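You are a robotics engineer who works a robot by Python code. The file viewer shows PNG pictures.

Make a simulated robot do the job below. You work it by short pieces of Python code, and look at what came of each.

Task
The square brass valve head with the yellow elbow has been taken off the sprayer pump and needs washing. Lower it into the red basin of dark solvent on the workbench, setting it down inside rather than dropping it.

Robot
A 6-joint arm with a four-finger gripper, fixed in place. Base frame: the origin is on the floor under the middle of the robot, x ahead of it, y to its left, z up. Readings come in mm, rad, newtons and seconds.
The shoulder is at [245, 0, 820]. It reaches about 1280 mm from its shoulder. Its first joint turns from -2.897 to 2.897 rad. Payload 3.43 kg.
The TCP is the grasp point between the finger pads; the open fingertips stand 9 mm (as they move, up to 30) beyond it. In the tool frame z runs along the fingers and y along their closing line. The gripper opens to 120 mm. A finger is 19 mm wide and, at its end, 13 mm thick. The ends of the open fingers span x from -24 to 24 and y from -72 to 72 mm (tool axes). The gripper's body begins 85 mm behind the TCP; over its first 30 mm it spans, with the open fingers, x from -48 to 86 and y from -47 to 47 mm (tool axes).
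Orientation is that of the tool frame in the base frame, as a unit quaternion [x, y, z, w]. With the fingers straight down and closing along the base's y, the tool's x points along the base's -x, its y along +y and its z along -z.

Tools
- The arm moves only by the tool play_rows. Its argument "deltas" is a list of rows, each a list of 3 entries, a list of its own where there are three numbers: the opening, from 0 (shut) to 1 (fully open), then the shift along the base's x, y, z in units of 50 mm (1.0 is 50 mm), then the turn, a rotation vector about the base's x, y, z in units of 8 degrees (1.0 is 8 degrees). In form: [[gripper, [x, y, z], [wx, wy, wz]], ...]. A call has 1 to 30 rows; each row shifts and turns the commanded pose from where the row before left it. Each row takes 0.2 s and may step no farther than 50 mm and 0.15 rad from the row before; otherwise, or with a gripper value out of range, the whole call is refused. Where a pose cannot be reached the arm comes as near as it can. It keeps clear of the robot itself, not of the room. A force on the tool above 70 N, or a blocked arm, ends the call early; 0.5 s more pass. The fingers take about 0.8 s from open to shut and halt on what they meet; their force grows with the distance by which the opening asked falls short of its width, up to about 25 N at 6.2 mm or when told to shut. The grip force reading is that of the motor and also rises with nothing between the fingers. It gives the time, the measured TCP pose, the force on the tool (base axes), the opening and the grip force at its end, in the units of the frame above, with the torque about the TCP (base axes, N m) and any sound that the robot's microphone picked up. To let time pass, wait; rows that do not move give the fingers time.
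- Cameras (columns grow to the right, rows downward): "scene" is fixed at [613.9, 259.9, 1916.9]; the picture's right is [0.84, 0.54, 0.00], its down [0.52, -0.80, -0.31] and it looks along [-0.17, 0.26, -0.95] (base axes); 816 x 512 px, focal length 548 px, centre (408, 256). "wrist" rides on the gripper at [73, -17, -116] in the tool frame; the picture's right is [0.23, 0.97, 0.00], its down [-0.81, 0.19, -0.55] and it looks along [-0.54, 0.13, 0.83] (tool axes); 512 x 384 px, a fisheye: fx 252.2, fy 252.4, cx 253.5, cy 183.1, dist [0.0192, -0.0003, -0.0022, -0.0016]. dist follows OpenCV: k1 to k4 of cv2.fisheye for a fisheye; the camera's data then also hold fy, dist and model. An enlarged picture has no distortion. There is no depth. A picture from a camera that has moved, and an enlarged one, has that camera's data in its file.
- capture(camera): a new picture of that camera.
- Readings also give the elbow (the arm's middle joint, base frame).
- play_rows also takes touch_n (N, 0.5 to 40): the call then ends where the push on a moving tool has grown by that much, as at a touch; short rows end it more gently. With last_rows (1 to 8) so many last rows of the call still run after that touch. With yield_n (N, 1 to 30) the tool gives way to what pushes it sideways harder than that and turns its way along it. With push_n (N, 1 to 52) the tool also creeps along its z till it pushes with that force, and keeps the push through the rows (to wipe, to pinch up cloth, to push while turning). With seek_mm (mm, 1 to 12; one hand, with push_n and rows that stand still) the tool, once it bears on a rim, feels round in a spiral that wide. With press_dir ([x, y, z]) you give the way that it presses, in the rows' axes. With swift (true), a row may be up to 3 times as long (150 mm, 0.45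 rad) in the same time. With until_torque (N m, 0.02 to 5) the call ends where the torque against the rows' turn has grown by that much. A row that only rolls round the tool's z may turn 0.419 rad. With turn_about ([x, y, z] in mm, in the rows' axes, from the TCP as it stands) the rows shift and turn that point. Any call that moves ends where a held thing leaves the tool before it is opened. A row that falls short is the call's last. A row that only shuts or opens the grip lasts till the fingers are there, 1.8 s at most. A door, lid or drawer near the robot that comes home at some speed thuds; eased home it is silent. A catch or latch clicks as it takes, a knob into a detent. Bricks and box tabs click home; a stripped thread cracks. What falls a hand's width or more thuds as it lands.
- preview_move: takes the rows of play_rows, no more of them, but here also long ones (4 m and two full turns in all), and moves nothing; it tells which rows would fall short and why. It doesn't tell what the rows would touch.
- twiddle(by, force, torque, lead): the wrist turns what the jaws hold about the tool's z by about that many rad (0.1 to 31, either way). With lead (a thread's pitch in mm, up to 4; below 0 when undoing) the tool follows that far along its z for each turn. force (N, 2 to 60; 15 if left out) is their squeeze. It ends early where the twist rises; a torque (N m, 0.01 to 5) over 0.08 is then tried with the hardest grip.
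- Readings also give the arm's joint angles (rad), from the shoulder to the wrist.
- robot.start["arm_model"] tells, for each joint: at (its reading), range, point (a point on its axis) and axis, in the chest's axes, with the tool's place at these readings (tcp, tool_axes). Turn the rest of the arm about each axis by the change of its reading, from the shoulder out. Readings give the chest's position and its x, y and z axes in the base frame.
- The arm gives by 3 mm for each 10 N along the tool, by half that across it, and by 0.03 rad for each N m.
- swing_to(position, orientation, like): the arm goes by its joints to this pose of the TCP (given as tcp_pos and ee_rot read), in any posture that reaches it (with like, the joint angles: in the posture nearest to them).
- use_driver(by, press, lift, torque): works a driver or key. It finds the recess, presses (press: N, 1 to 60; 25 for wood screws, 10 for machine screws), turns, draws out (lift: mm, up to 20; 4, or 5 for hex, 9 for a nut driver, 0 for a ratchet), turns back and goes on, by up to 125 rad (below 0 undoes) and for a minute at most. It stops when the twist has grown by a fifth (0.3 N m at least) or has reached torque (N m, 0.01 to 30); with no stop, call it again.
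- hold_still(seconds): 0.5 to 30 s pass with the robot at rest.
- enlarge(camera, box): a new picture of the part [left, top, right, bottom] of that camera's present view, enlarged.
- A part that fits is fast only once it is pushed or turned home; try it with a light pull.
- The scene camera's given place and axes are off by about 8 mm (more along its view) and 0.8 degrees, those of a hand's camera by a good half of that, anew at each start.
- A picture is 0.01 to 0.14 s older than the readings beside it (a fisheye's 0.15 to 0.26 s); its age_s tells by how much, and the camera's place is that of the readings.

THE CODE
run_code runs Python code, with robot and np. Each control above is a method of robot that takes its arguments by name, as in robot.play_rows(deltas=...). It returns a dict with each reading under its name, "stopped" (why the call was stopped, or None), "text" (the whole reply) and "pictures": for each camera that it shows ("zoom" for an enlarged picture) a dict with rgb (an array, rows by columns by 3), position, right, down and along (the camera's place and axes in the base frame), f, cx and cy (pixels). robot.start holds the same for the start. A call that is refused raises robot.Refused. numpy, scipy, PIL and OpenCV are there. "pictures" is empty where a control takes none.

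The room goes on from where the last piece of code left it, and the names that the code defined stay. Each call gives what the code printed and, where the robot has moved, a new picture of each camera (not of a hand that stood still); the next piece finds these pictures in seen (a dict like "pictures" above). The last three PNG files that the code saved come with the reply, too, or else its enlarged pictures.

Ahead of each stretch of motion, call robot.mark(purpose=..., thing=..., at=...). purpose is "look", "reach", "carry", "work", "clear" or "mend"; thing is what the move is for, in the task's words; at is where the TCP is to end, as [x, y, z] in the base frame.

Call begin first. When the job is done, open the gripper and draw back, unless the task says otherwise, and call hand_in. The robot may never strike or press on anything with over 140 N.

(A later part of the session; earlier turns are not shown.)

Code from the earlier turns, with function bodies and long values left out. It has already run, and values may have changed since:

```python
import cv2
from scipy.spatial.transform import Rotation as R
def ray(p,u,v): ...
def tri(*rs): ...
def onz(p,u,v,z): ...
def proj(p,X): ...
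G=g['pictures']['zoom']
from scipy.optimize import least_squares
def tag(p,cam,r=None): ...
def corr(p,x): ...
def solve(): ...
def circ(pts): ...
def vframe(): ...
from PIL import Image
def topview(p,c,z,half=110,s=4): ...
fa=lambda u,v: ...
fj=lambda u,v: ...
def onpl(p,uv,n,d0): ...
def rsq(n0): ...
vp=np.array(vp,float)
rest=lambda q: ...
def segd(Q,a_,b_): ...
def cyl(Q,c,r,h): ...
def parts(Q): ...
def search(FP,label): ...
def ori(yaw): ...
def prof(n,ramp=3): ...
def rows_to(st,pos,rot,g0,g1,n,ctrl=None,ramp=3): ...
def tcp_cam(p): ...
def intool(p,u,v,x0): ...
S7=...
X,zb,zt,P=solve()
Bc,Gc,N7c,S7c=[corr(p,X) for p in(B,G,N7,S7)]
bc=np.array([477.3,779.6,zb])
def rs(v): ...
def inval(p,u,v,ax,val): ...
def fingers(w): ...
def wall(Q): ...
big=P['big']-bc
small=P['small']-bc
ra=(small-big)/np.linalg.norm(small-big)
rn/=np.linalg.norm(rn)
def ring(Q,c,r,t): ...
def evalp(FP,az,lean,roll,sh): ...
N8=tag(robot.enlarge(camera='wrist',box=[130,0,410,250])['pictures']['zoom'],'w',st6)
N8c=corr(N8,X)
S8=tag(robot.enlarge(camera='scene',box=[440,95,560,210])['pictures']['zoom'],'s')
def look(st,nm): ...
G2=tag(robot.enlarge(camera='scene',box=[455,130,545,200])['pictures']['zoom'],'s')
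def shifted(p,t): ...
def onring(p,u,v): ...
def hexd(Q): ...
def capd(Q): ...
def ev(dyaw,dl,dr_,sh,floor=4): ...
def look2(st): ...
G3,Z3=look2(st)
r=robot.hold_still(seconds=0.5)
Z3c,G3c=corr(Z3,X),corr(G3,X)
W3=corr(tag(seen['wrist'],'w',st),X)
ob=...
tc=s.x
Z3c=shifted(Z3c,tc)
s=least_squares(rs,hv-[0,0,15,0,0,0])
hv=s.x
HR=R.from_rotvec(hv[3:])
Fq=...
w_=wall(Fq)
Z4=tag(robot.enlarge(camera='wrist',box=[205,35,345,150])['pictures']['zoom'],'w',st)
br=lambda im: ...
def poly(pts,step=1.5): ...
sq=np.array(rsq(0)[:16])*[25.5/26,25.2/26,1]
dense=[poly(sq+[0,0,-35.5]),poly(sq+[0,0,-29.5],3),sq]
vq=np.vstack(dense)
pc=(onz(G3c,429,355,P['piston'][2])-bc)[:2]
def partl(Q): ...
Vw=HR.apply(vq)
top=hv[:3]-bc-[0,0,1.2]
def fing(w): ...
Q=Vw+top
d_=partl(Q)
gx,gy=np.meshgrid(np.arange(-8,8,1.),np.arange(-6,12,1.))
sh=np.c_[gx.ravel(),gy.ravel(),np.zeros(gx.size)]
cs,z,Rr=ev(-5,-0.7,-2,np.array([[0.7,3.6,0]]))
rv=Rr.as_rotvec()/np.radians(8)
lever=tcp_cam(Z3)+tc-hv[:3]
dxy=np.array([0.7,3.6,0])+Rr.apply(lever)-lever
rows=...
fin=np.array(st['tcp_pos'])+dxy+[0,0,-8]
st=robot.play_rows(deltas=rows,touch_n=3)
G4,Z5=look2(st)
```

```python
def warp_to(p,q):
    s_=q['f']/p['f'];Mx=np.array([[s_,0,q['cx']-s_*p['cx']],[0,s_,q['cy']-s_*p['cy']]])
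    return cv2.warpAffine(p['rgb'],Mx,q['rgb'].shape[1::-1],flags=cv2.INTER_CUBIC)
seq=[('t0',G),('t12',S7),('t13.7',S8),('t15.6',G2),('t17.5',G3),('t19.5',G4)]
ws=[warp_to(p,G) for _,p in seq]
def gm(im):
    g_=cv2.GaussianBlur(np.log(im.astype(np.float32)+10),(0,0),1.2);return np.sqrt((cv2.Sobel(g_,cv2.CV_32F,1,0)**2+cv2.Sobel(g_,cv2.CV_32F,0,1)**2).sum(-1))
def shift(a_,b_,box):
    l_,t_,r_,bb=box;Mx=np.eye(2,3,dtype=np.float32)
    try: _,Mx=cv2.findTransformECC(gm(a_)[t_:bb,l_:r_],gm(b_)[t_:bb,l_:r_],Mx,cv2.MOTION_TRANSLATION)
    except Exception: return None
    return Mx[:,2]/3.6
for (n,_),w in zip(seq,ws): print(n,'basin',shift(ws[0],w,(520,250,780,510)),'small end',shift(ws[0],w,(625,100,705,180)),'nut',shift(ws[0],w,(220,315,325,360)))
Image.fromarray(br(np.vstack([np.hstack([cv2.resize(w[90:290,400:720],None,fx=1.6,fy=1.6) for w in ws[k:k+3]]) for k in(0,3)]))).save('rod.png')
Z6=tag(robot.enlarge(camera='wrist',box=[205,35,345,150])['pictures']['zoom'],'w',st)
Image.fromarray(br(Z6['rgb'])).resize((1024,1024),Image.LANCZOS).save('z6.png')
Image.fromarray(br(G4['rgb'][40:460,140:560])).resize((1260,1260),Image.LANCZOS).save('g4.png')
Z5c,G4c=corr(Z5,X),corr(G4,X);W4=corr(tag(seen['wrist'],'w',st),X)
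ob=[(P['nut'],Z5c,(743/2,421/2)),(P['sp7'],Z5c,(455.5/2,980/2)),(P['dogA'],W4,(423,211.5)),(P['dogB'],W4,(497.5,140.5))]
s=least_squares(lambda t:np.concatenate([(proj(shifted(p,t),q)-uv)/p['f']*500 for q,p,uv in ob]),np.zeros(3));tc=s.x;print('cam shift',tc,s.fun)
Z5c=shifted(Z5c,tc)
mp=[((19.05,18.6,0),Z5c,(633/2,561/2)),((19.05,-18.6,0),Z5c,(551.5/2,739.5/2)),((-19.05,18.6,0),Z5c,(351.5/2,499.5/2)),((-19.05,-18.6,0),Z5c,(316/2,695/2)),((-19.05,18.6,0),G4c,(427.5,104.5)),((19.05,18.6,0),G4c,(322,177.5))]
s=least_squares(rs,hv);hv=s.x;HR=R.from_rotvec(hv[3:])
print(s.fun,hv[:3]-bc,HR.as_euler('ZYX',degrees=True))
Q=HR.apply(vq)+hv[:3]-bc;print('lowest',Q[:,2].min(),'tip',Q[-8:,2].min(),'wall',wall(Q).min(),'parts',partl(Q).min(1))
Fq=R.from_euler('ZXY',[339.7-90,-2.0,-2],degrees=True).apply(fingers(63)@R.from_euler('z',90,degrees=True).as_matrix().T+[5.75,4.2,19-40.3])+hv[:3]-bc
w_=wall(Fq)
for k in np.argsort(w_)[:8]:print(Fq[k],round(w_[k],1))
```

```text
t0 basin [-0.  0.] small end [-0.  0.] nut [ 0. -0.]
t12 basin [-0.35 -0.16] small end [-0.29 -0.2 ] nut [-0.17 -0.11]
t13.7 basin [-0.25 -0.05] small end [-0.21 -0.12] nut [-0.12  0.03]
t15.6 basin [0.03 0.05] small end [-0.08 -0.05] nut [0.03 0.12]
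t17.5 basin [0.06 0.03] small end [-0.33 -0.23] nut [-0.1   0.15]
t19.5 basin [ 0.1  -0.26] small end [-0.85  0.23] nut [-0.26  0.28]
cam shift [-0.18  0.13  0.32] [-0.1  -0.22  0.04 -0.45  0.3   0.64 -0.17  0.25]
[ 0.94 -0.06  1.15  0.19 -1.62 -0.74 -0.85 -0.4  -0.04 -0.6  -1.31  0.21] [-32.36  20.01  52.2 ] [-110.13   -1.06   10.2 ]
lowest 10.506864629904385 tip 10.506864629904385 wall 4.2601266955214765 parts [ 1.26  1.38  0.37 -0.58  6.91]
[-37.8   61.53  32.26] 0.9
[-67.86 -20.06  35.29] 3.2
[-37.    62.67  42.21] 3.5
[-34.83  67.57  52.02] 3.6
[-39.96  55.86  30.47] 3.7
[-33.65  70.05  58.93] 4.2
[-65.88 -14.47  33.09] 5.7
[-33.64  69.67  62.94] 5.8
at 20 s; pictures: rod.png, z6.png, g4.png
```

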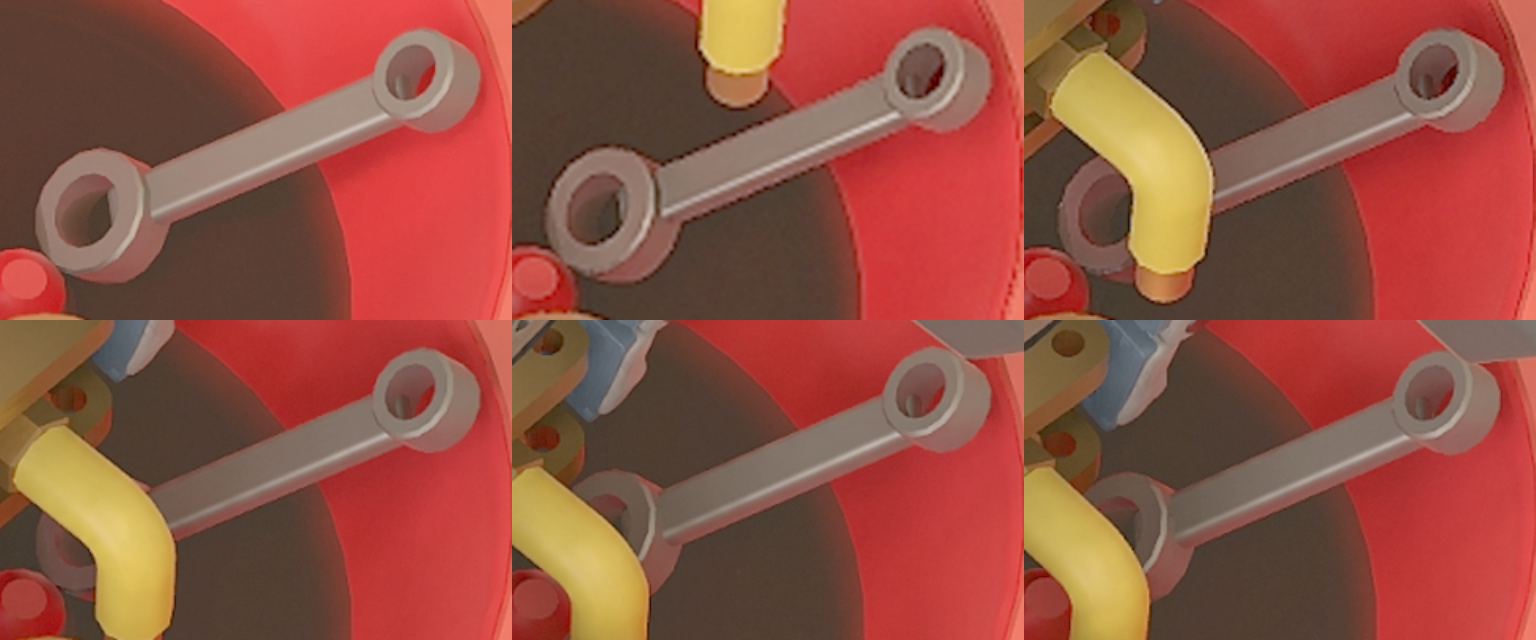

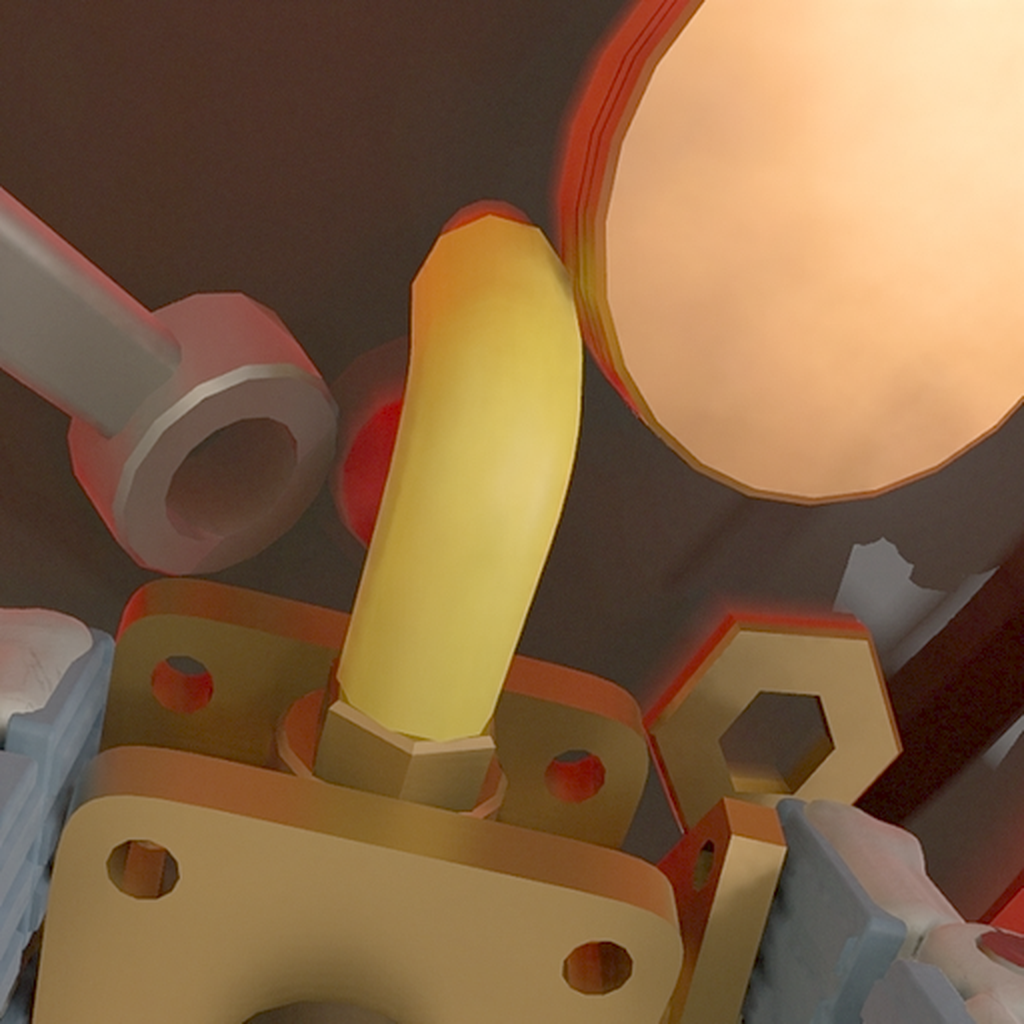

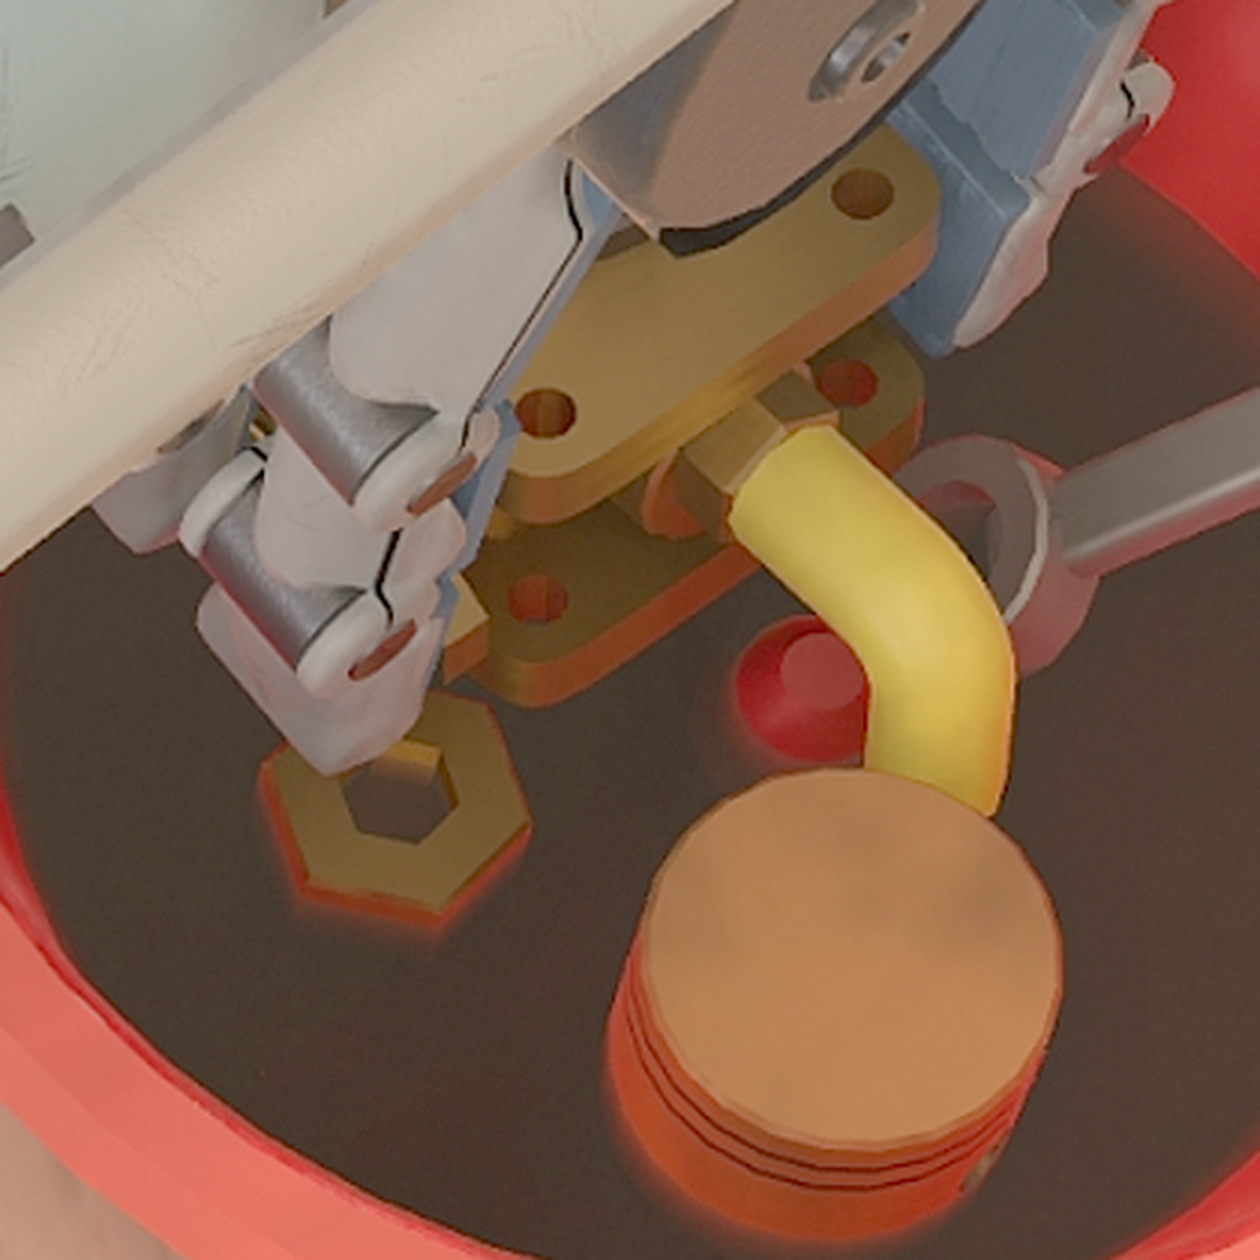

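```python
robot.mark(purpose='carry',thing='square brass valve head with the yellow elbow',at=(np.array(st['tcp_pos'])+[0,0,-1.3]).tolist())
st=robot.play_rows(deltas=[[0,[0,0,-1.3/50],[0,0,0]]]+[[0,[0,0,0],[0,0,0]]]*2);st10=st;print(st['text'])
G5,Z7=look2(st)
w=G5['rgb'];print('basin',shift(ws[0],w,(520,250,780,510)),'small end',shift(ws[0],w,(625,100,705,180)),'nut',shift(ws[0],w,(220,315,325,360)))
```

```text
time_s: 20.2
tcp_pos: [451.0, 794.5, 937.5]
ee_rot: [0.984, -0.174, -0.021, 0.013]
contact_force: [0.1, 0.2, 0.0]
mean force: [-0.16, 0.18, 0.53]
torque: [-0.04, 0.0, -0.02]
grip_width: 62.3
grasp_force: 24.8
joint angles: [-1.304, 0.616, 0.0, 1.674, 0.042, 1.599, -1.484]
elbow: [323.0, 276.2, 1226.9]
joints allow a turn about the tool's z of: [4.363, -1.396]
chest position: [243.8, -0.3, 819.5]
chest axes: [[1.0, 0.0, 0.0003], [0.0, 1.0, -0.0003], [-0.0003, 0.0003, 1.0]]
moved [ -4.44  -0.16 -16.83]
basin [ 0.1  -0.26] small end [-0.86  0.26] nut [-0.36  0.7 ]
at 20 s; pictures: scene, wrist, df.png, z2.png
```

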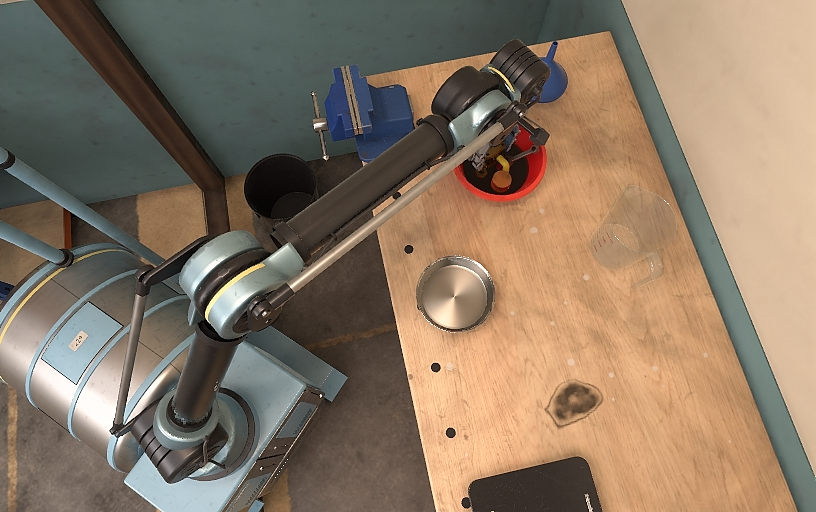

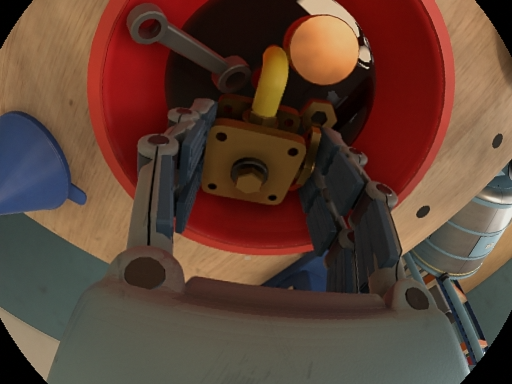

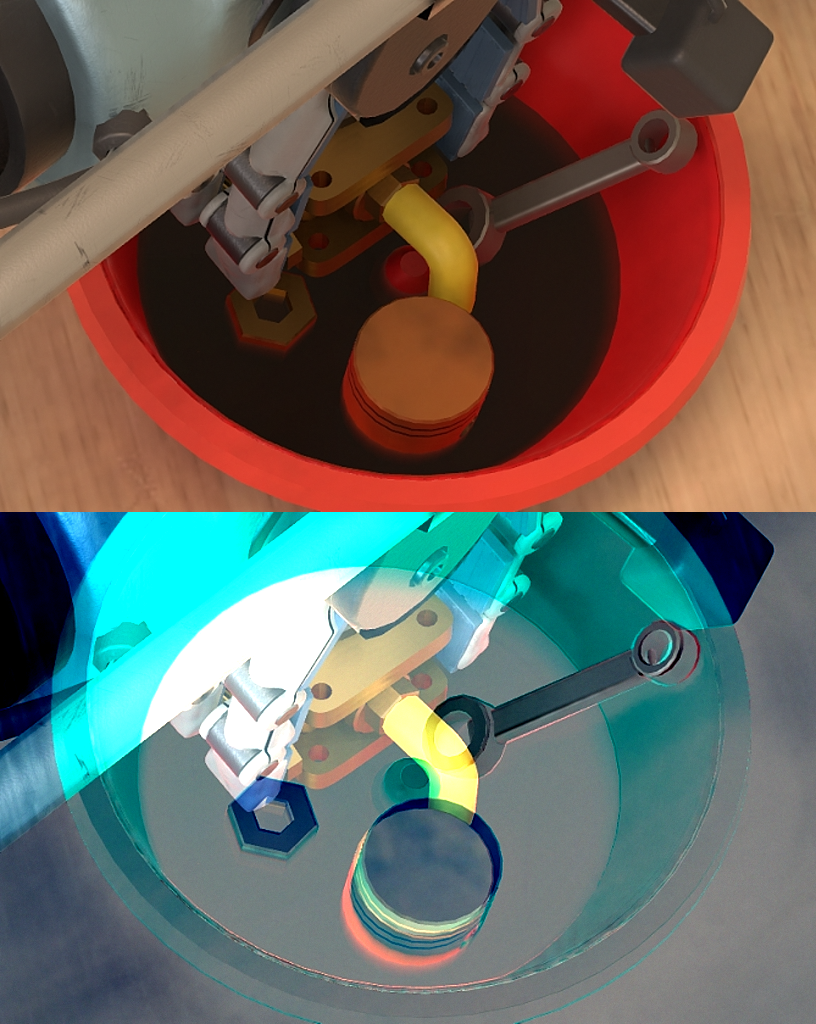

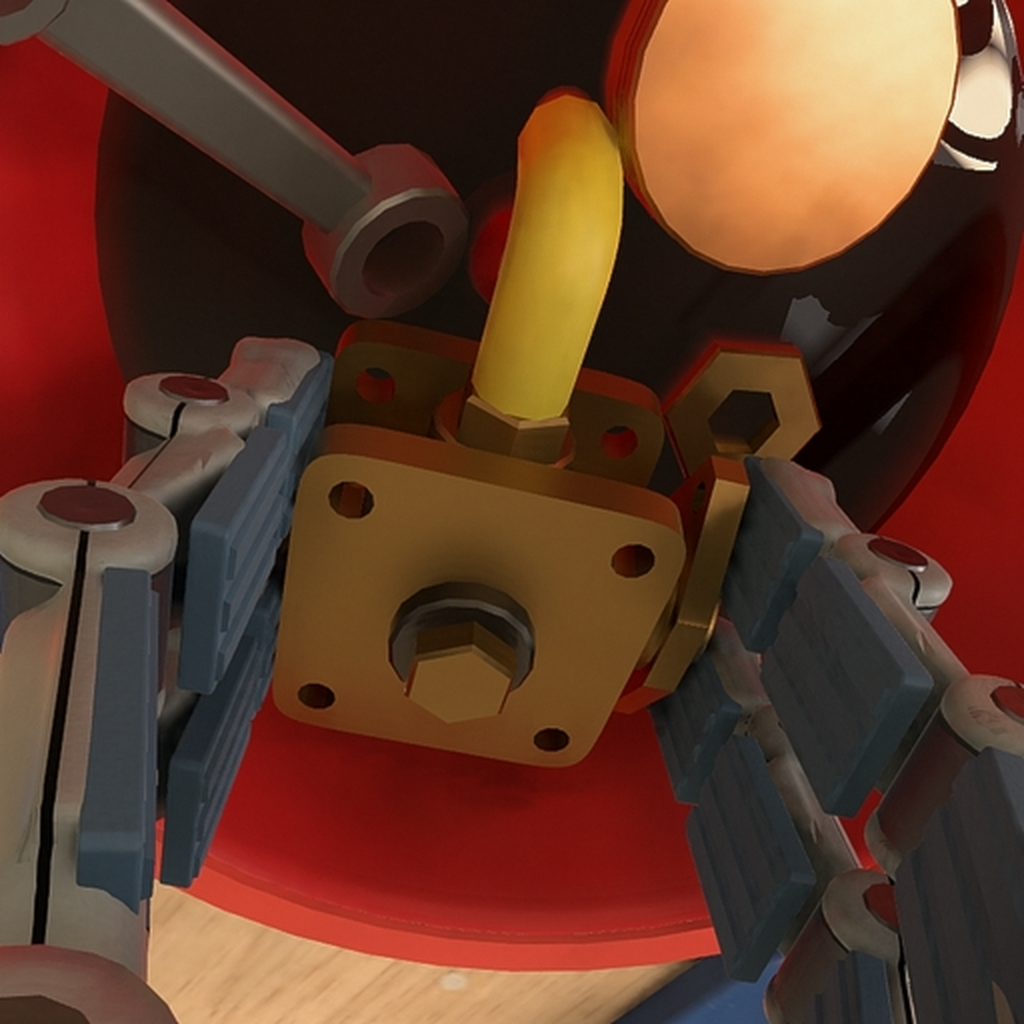

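```python
robot.mark(purpose='clear',thing='square brass valve head with the yellow elbow',at=st['tcp_pos'])
z0=[0,0,0]
st=robot.play_rows(deltas=[[0.5,z0,z0],[0.53,z0,z0],[0.565,z0,z0]]);st11=st;print(st['text'])
G6,Z8=look2(st)
w=G6['rgb'];print('basin',shift(ws[0],w,(520,250,780,510)),'small end',shift(ws[0],w,(625,100,705,180)),'nut',shift(ws[0],w,(220,315,325,360)))
```

```text
time_s: 21.2
tcp_pos: [450.2, 794.4, 934.9]
ee_rot: [0.984, -0.176, -0.02, 0.014]
contact_force: [0.6, 0.3, -0.4]
mean force: [0.19, -0.08, 0.44]
torque: [-0.03, -0.02, 0.02]
grip_width: 67.5
grasp_force: 0.0
joint angles: [-1.306, 0.62, 0.0, 1.676, 0.038, 1.602, -1.482]
elbow: [319.3, 279.8, 1226.8]
joints allow a turn about the tool's z of: [4.363, -1.396]
chest position: [243.8, -0.3, 819.5]
chest axes: [[1.0, 0.0, 0.0002], [0.0, 1.0, -0.0003], [-0.0002, 0.0003, 1.0]]
moved [ -3.32   0.68 -17.18]
basin [-1.23 -3.49] small end [ 1.42 -1.49] nut [-1.21  0.12]
at 23 s; pictures: scene, wrist, df.png, z2.png
```

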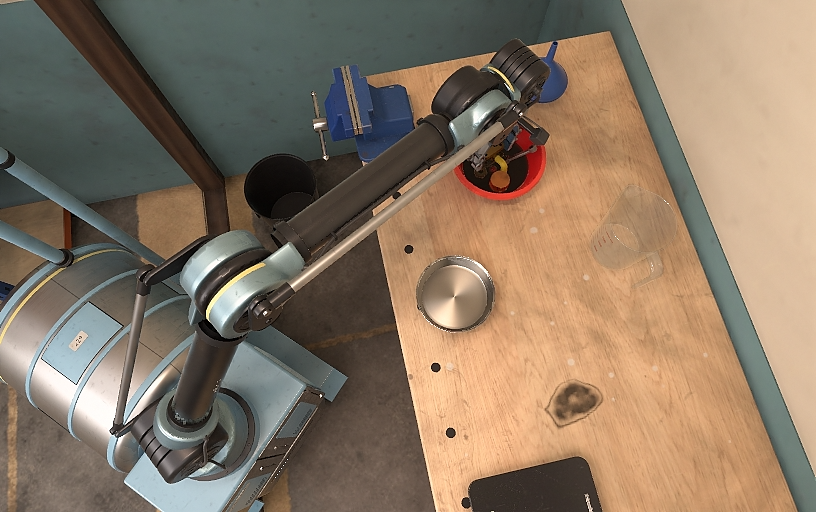

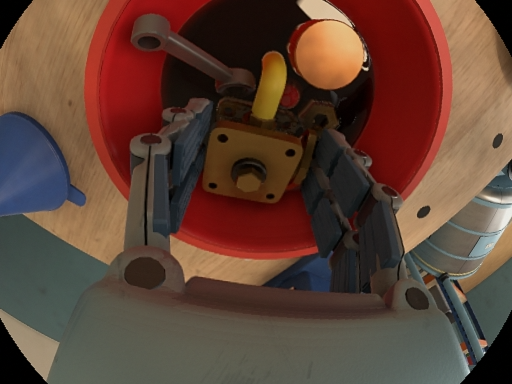

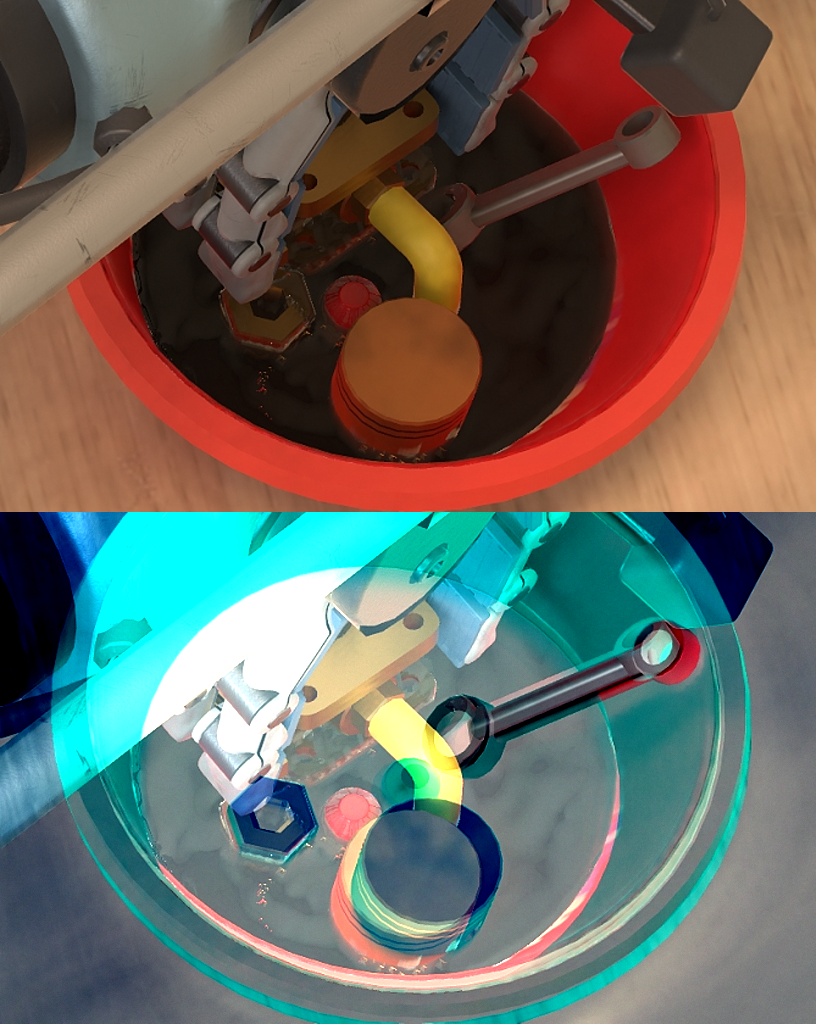

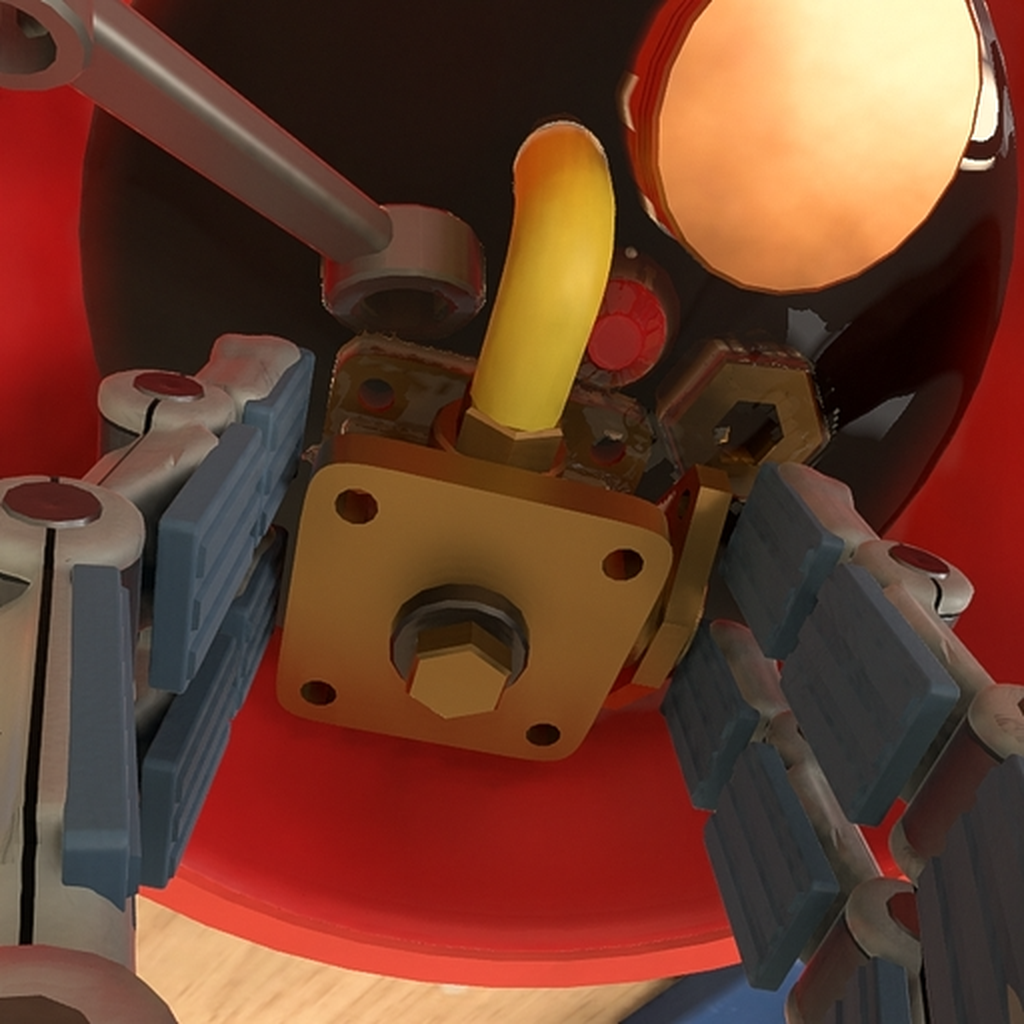

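```python
Z9=tag(robot.enlarge(camera='wrist',box=[120,0,270,110])['pictures']['zoom'],'w',st)
Image.fromarray(br(Z9['rgb'])).resize((1024,1024),Image.LANCZOS).save('z9.png')
up=lambda im,s:cv2.resize(br(im),None,fx=s,fy=s,interpolation=cv2.INTER_CUBIC)
Image.fromarray(np.vstack([up(G['rgb'][90:290,400:720],4),up(G6['rgb'][90:290,400:720],4)])).save('rod.png')
Image.fromarray(up(N8['rgb'][70:260,60:250],5)).save('rod8.png')
```

```text
at 23 s; pictures: z9.png, rod.png, rod8.png
```

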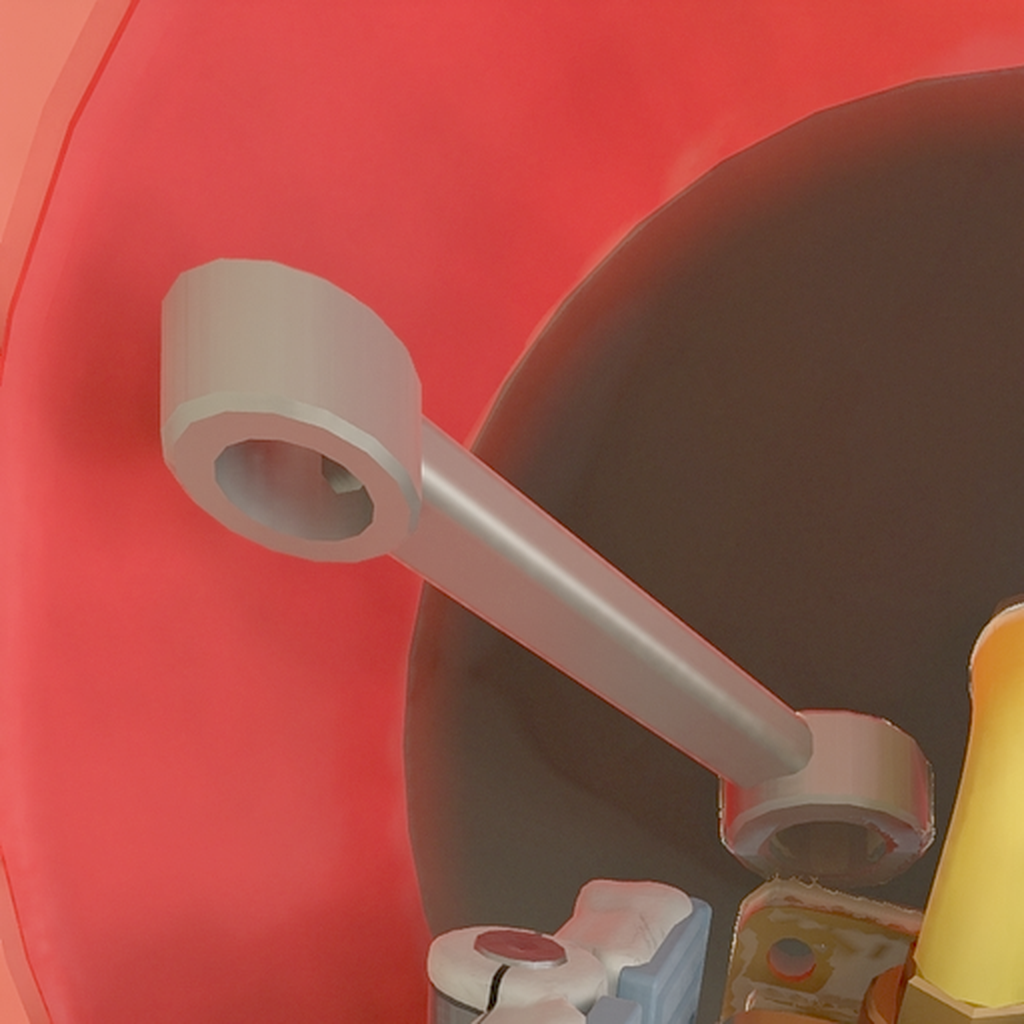

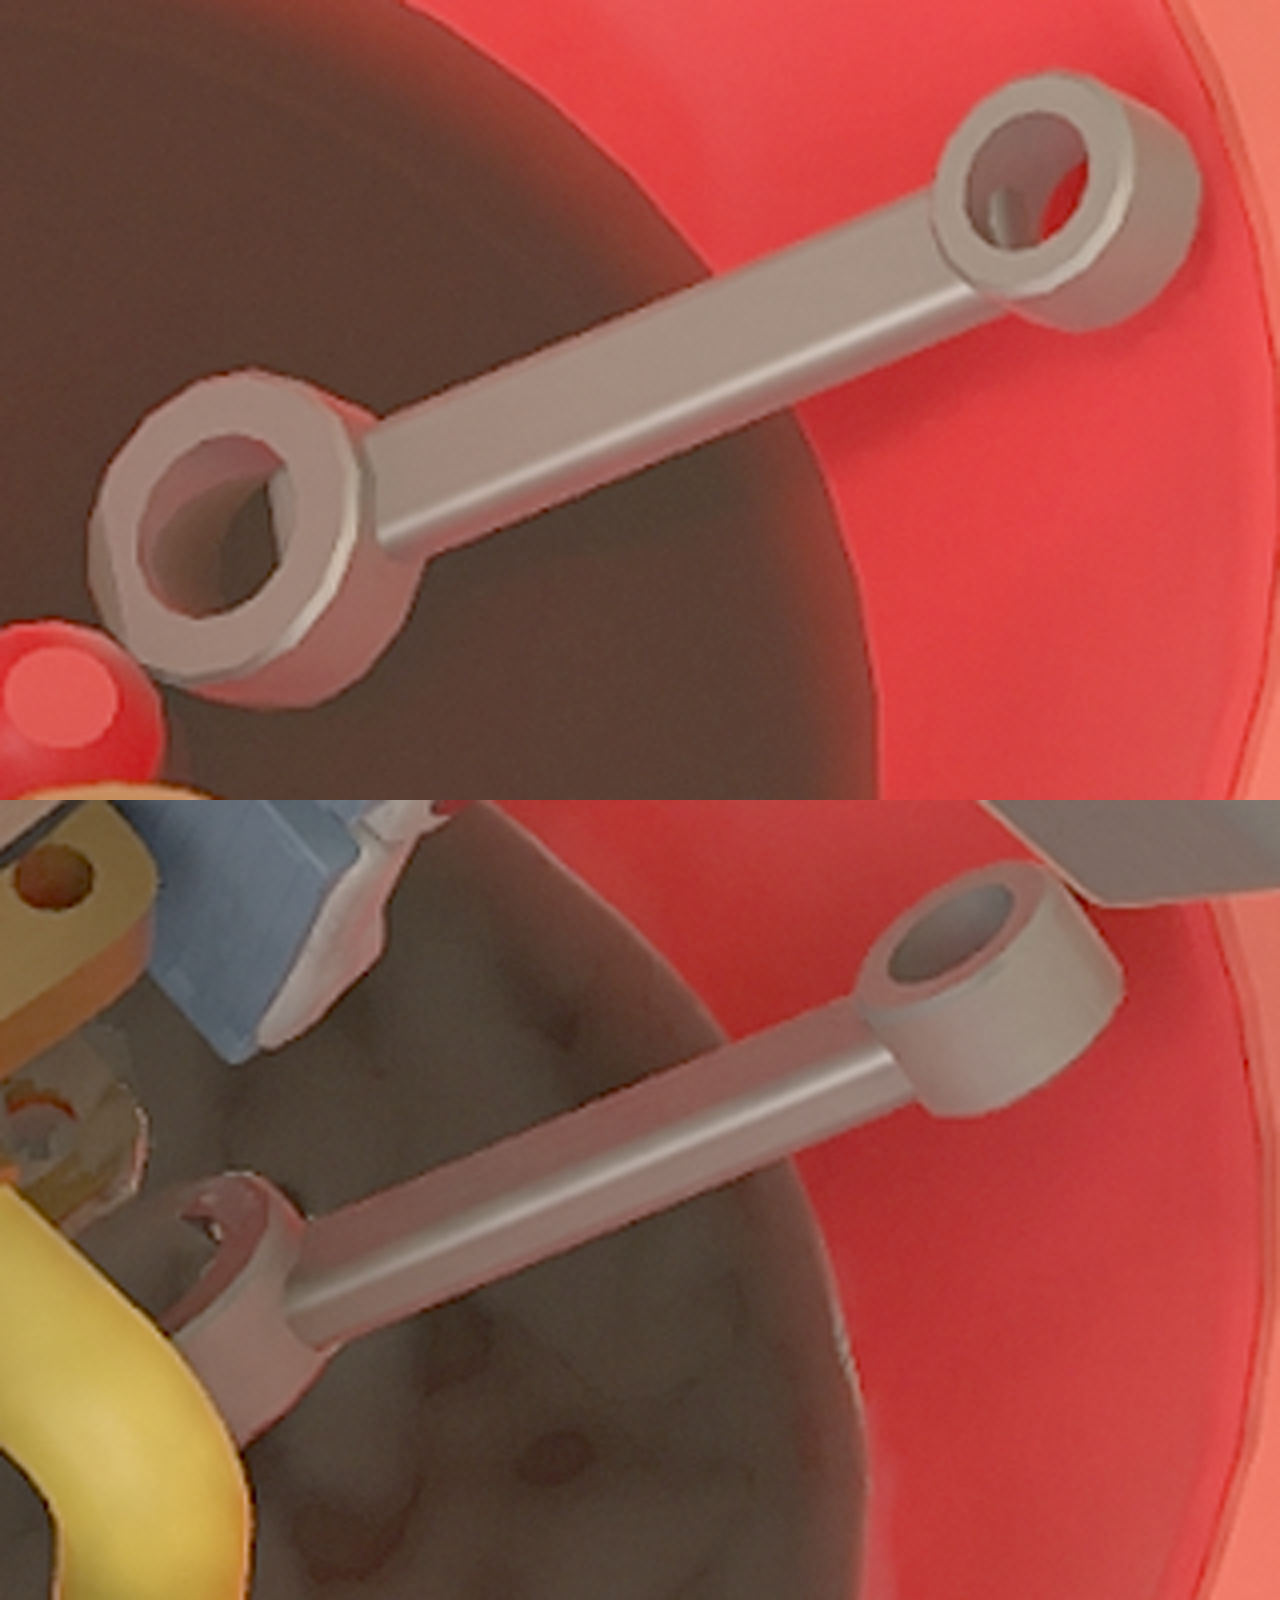

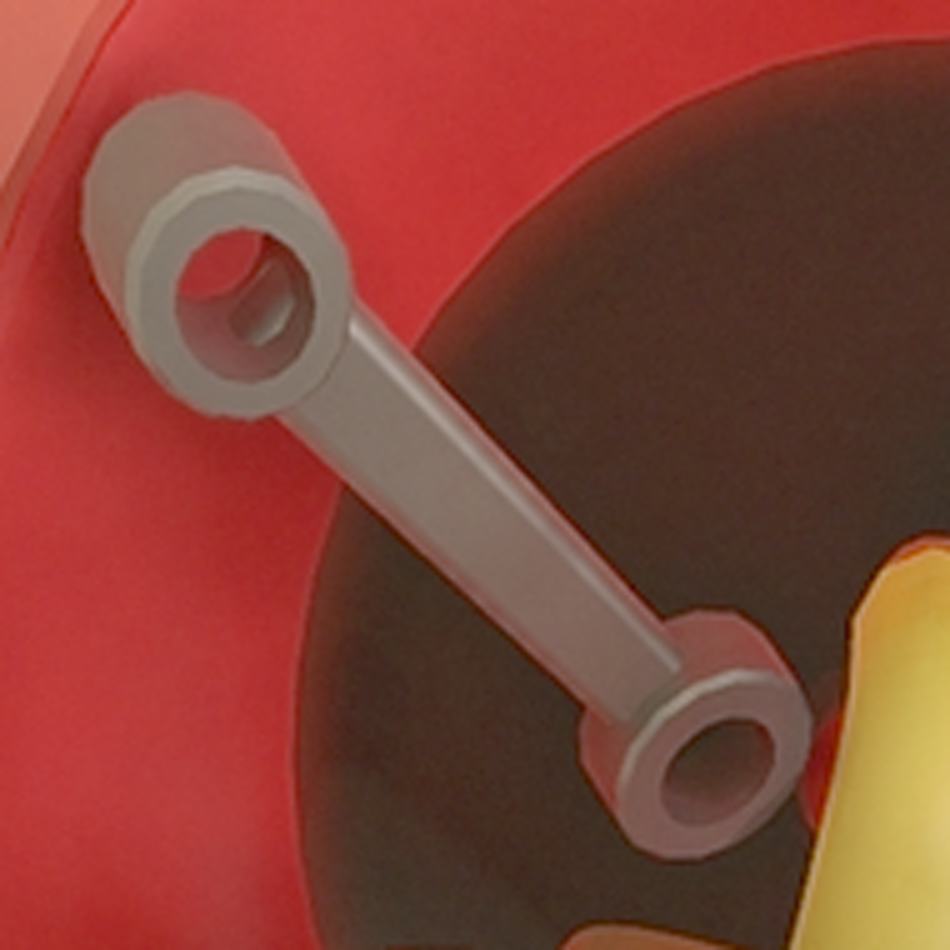

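```python
fg=lambda L_,oy=0:[((u+.5)/4-.5+400,(v-oy+.5)/4-.5+90) for u,v in L_]
f8=lambda L_:[((u+.5)/5-.5+60,(v+.5)/5-.5+70) for u,v in L_]
f2=lambda L_:[((u+.5)/2-.5,(v+.5)/2-.5) for u,v in L_]
N8s=shifted(N8c,np.array([-.5,-.5,0]))
G6c=corr(G6,X);Z9c=corr(Z9,X)
W6=corr(tag(seen['wrist'],'w',st),X)
Z9s=dict(Z9c);Z9s['position']=Z5c['position']+[0,0,-1.0]
d0=[('sh',Gc,fg([(1045,112),(1075,122),(1088,160),(1078,205),(1050,238),(1012,250),(978,232),(965,190),(978,148),(1010,120)])),
('bh',Gc,fg([(240,433),(280,450),(297,500),(283,565),(245,605),(200,618),(160,598),(138,545),(155,485),(195,445)])),
('sb',Gc,fg([(1200,180),(1180,260),(1130,315),(1085,331)])),('bb',Gc,fg([(410,610),(370,670),(320,703),(280,708)])),
('sh',N8s,f8([(240,227),(290,245),(314,295),(300,355),(255,382),(205,365),(175,305),(195,250)])),
('bh',N8s,f8([(740,719),(774,745),(762,790),(705,824),(668,805),(670,765),(700,732)])),
('sb',N8s,f8([(82,195),(105,135),(145,100),(190,91),(235,103)])),('bb',N8s,f8([(710,608),(745,620),(580,750)]))]
d1=[('sh',G6c,fg([(1000,882),(1016,900),(1000,935),(960,970),(915,984),(888,968),(900,935),(945,897)],800)),
('sb',G6c,fg([(1124,985),(1100,1040),(1050,1085),(990,1114),(950,1116)],800)),
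('bt',G6c,fg([(235,1172),(268,1200),(255,1260),(215,1315)],800)),('bb',G6c,fg([(330,1360),(290,1410),(250,1442)],800)),
('sh',Z9s,f2([(255,439),(300,446),(345,468),(372,505),(360,533),(325,540),(265,525),(225,493),(215,462)])),
('sb',Z9s,f2([(165,298),(215,261),(270,260),(335,287),(395,335),(420,385)])),
('bh',Z9s,f2([(830,821),(775,830),(758,850),(880,832)])),('bt',Z9s,f2([(725,835),(770,808),(840,803),(900,818),(928,840)])),('bb',Z9s,f2([(850,710),(900,725),(930,765)]))]
def rodres(pose,shp,data):
    Lr,rsh,rso,rbh,rbo,ts,tb=shp;Rm=R.from_rotvec(pose[3:]).as_matrix();out=[]
    feat={'sh':(Lr/2,ts/2,rsh),'st':(Lr/2,ts/2,rso-.8),'sb':(Lr/2,-ts/2+.8,rso),'bh':(-Lr/2,tb/2,rbh),'bt':(-Lr/2,tb/2,rbo-.8),'bb':(-Lr/2,-tb/2+.8,rbo)}
    for k,p,L_ in data:
        x0,z_,r_=feat[k]
        for u,v in L_:
            o,d=ray(p,u,v);o=Rm.T@(o-pose[:3]);d=Rm.T@d;q=o+d*(z_-o[2])/d[2]-[x0,0,z_]
            rr=np.linalg.norm(q);t=np.array([-q[1],q[0],0])/rr;nn=np.cross(t,d);nn/=np.linalg.norm(nn)
            out.append((rr-r_)*abs(nn@q/rr))
    return np.array(out)
p0=np.r_[(P['big']+P['small'])/2-5*rn,R.from_matrix(np.c_[ra,np.cross(rn,ra),rn]).as_rotvec()]
p1=np.r_[p0[:3]+[-4,0,-4],(R.from_rotvec(p0[3:])*R.from_euler('x',-30,degrees=True)).as_rotvec()]
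s=least_squares(lambda v:np.r_[rodres(v[:6],v[12:],d0),rodres(v[6:12],v[12:],d1)],np.r_[p0,p1,66,5,8,6.5,11.5,11,11])
rp0,rp1,shp=s.x[:6],s.x[6:12],s.x[12:];print('rms',s.fun.std(),shp)
def rodrep(rp):
    Ra,Rb=R.from_rotvec(rp0[3:]),R.from_rotvec(rp[3:]);dR=Rb*Ra.inv()
    print('pos',rp[:3]-bc,'ZYX',Rb.as_euler('ZYX',degrees=True),'total',np.degrees(dR.magnitude()),'rotvec',np.degrees(dR.as_rotvec()),'tilt of up',np.degrees(np.arccos(dR.as_matrix()[2,2])),'ends',rp[:3]-bc+Rb.apply([shp[0]/2,0,0]),rp[:3]-bc-Rb.apply([shp[0]/2,0,0]))
rodrep(rp0);rodrep(rp1)
```

```text
rms 0.3198765160056991 [64.76  4.81  7.67  6.56 11.54 10.4  10.08]
pos [33.08 37.97 41.86] ZYX [ 36.33 -42.77   3.99] total 0.0 rotvec [0. 0. 0.] tilt of up 0.0 ends [52.23 52.05 63.85] [13.93 23.89 19.87]
pos [28.39 37.31 39.23] ZYX [ 36.49 -42.47 -31.27] total 35.15454530739431 rotvec [-21.05 -15.17 -23.72] tilt of up 25.758941689767756 ends [47.59 51.51 61.09] [ 9.18 23.1  17.36]
at 23 s; pictures: none, as the robot has not moved
```

```python
tgt=np.array(st['tcp_pos'])+[3,0,85]
robot.mark(purpose='clear',thing='square brass valve head with the yellow elbow',at=tgt.tolist())
rows=[[0.565,[0.035*d_/50,0,d_/50],z0] for d_ in(3,6,10,18,22,17,9)]
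st=robot.play_rows(deltas=rows);st12=st;print(st['text'])
G7=tag(robot.enlarge(camera='scene',box=[455,130,545,200])['pictures']['zoom'],'s')
df=np.clip(128+2*(G7['rgb'].astype(int)-G6['rgb'].astype(int)),0,255).astype(np.uint8)
Image.fromarray(np.vstack([br(G7['rgb']),df])).save('df.png')
Z10=tag(robot.enlarge(camera='wrist',box=[170,0,350,170])['pictures']['zoom'],'w',st)
Image.fromarray(br(Z10['rgb'])).resize((1024,1024),Image.LANCZOS).save('z10.png')
```

```text
time_s: 24.4
tcp_pos: [454.7, 795.2, 1021.8]
ee_rot: [0.984, -0.175, -0.021, 0.015]
contact_force: [0.5, 0.5, -1.3]
torque: [-0.04, 0.02, 0.01]
grip_width: 67.5
grasp_force: 0.1
joint angles: [-1.302, 0.621, 0.0, 1.482, 0.038, 1.602, -1.487]
elbow: [320.2, 278.5, 1224.5]
joints allow a turn about the tool's z of: [4.363, -1.396]
chest position: [243.9, -0.2, 819.5]
chest axes: [[1.0, 0.0, 0.0002], [0.0, 1.0, -0.0004], [-0.0002, 0.0004, 1.0]]
at 24 s; pictures: scene, wrist, df.png, z10.png
```

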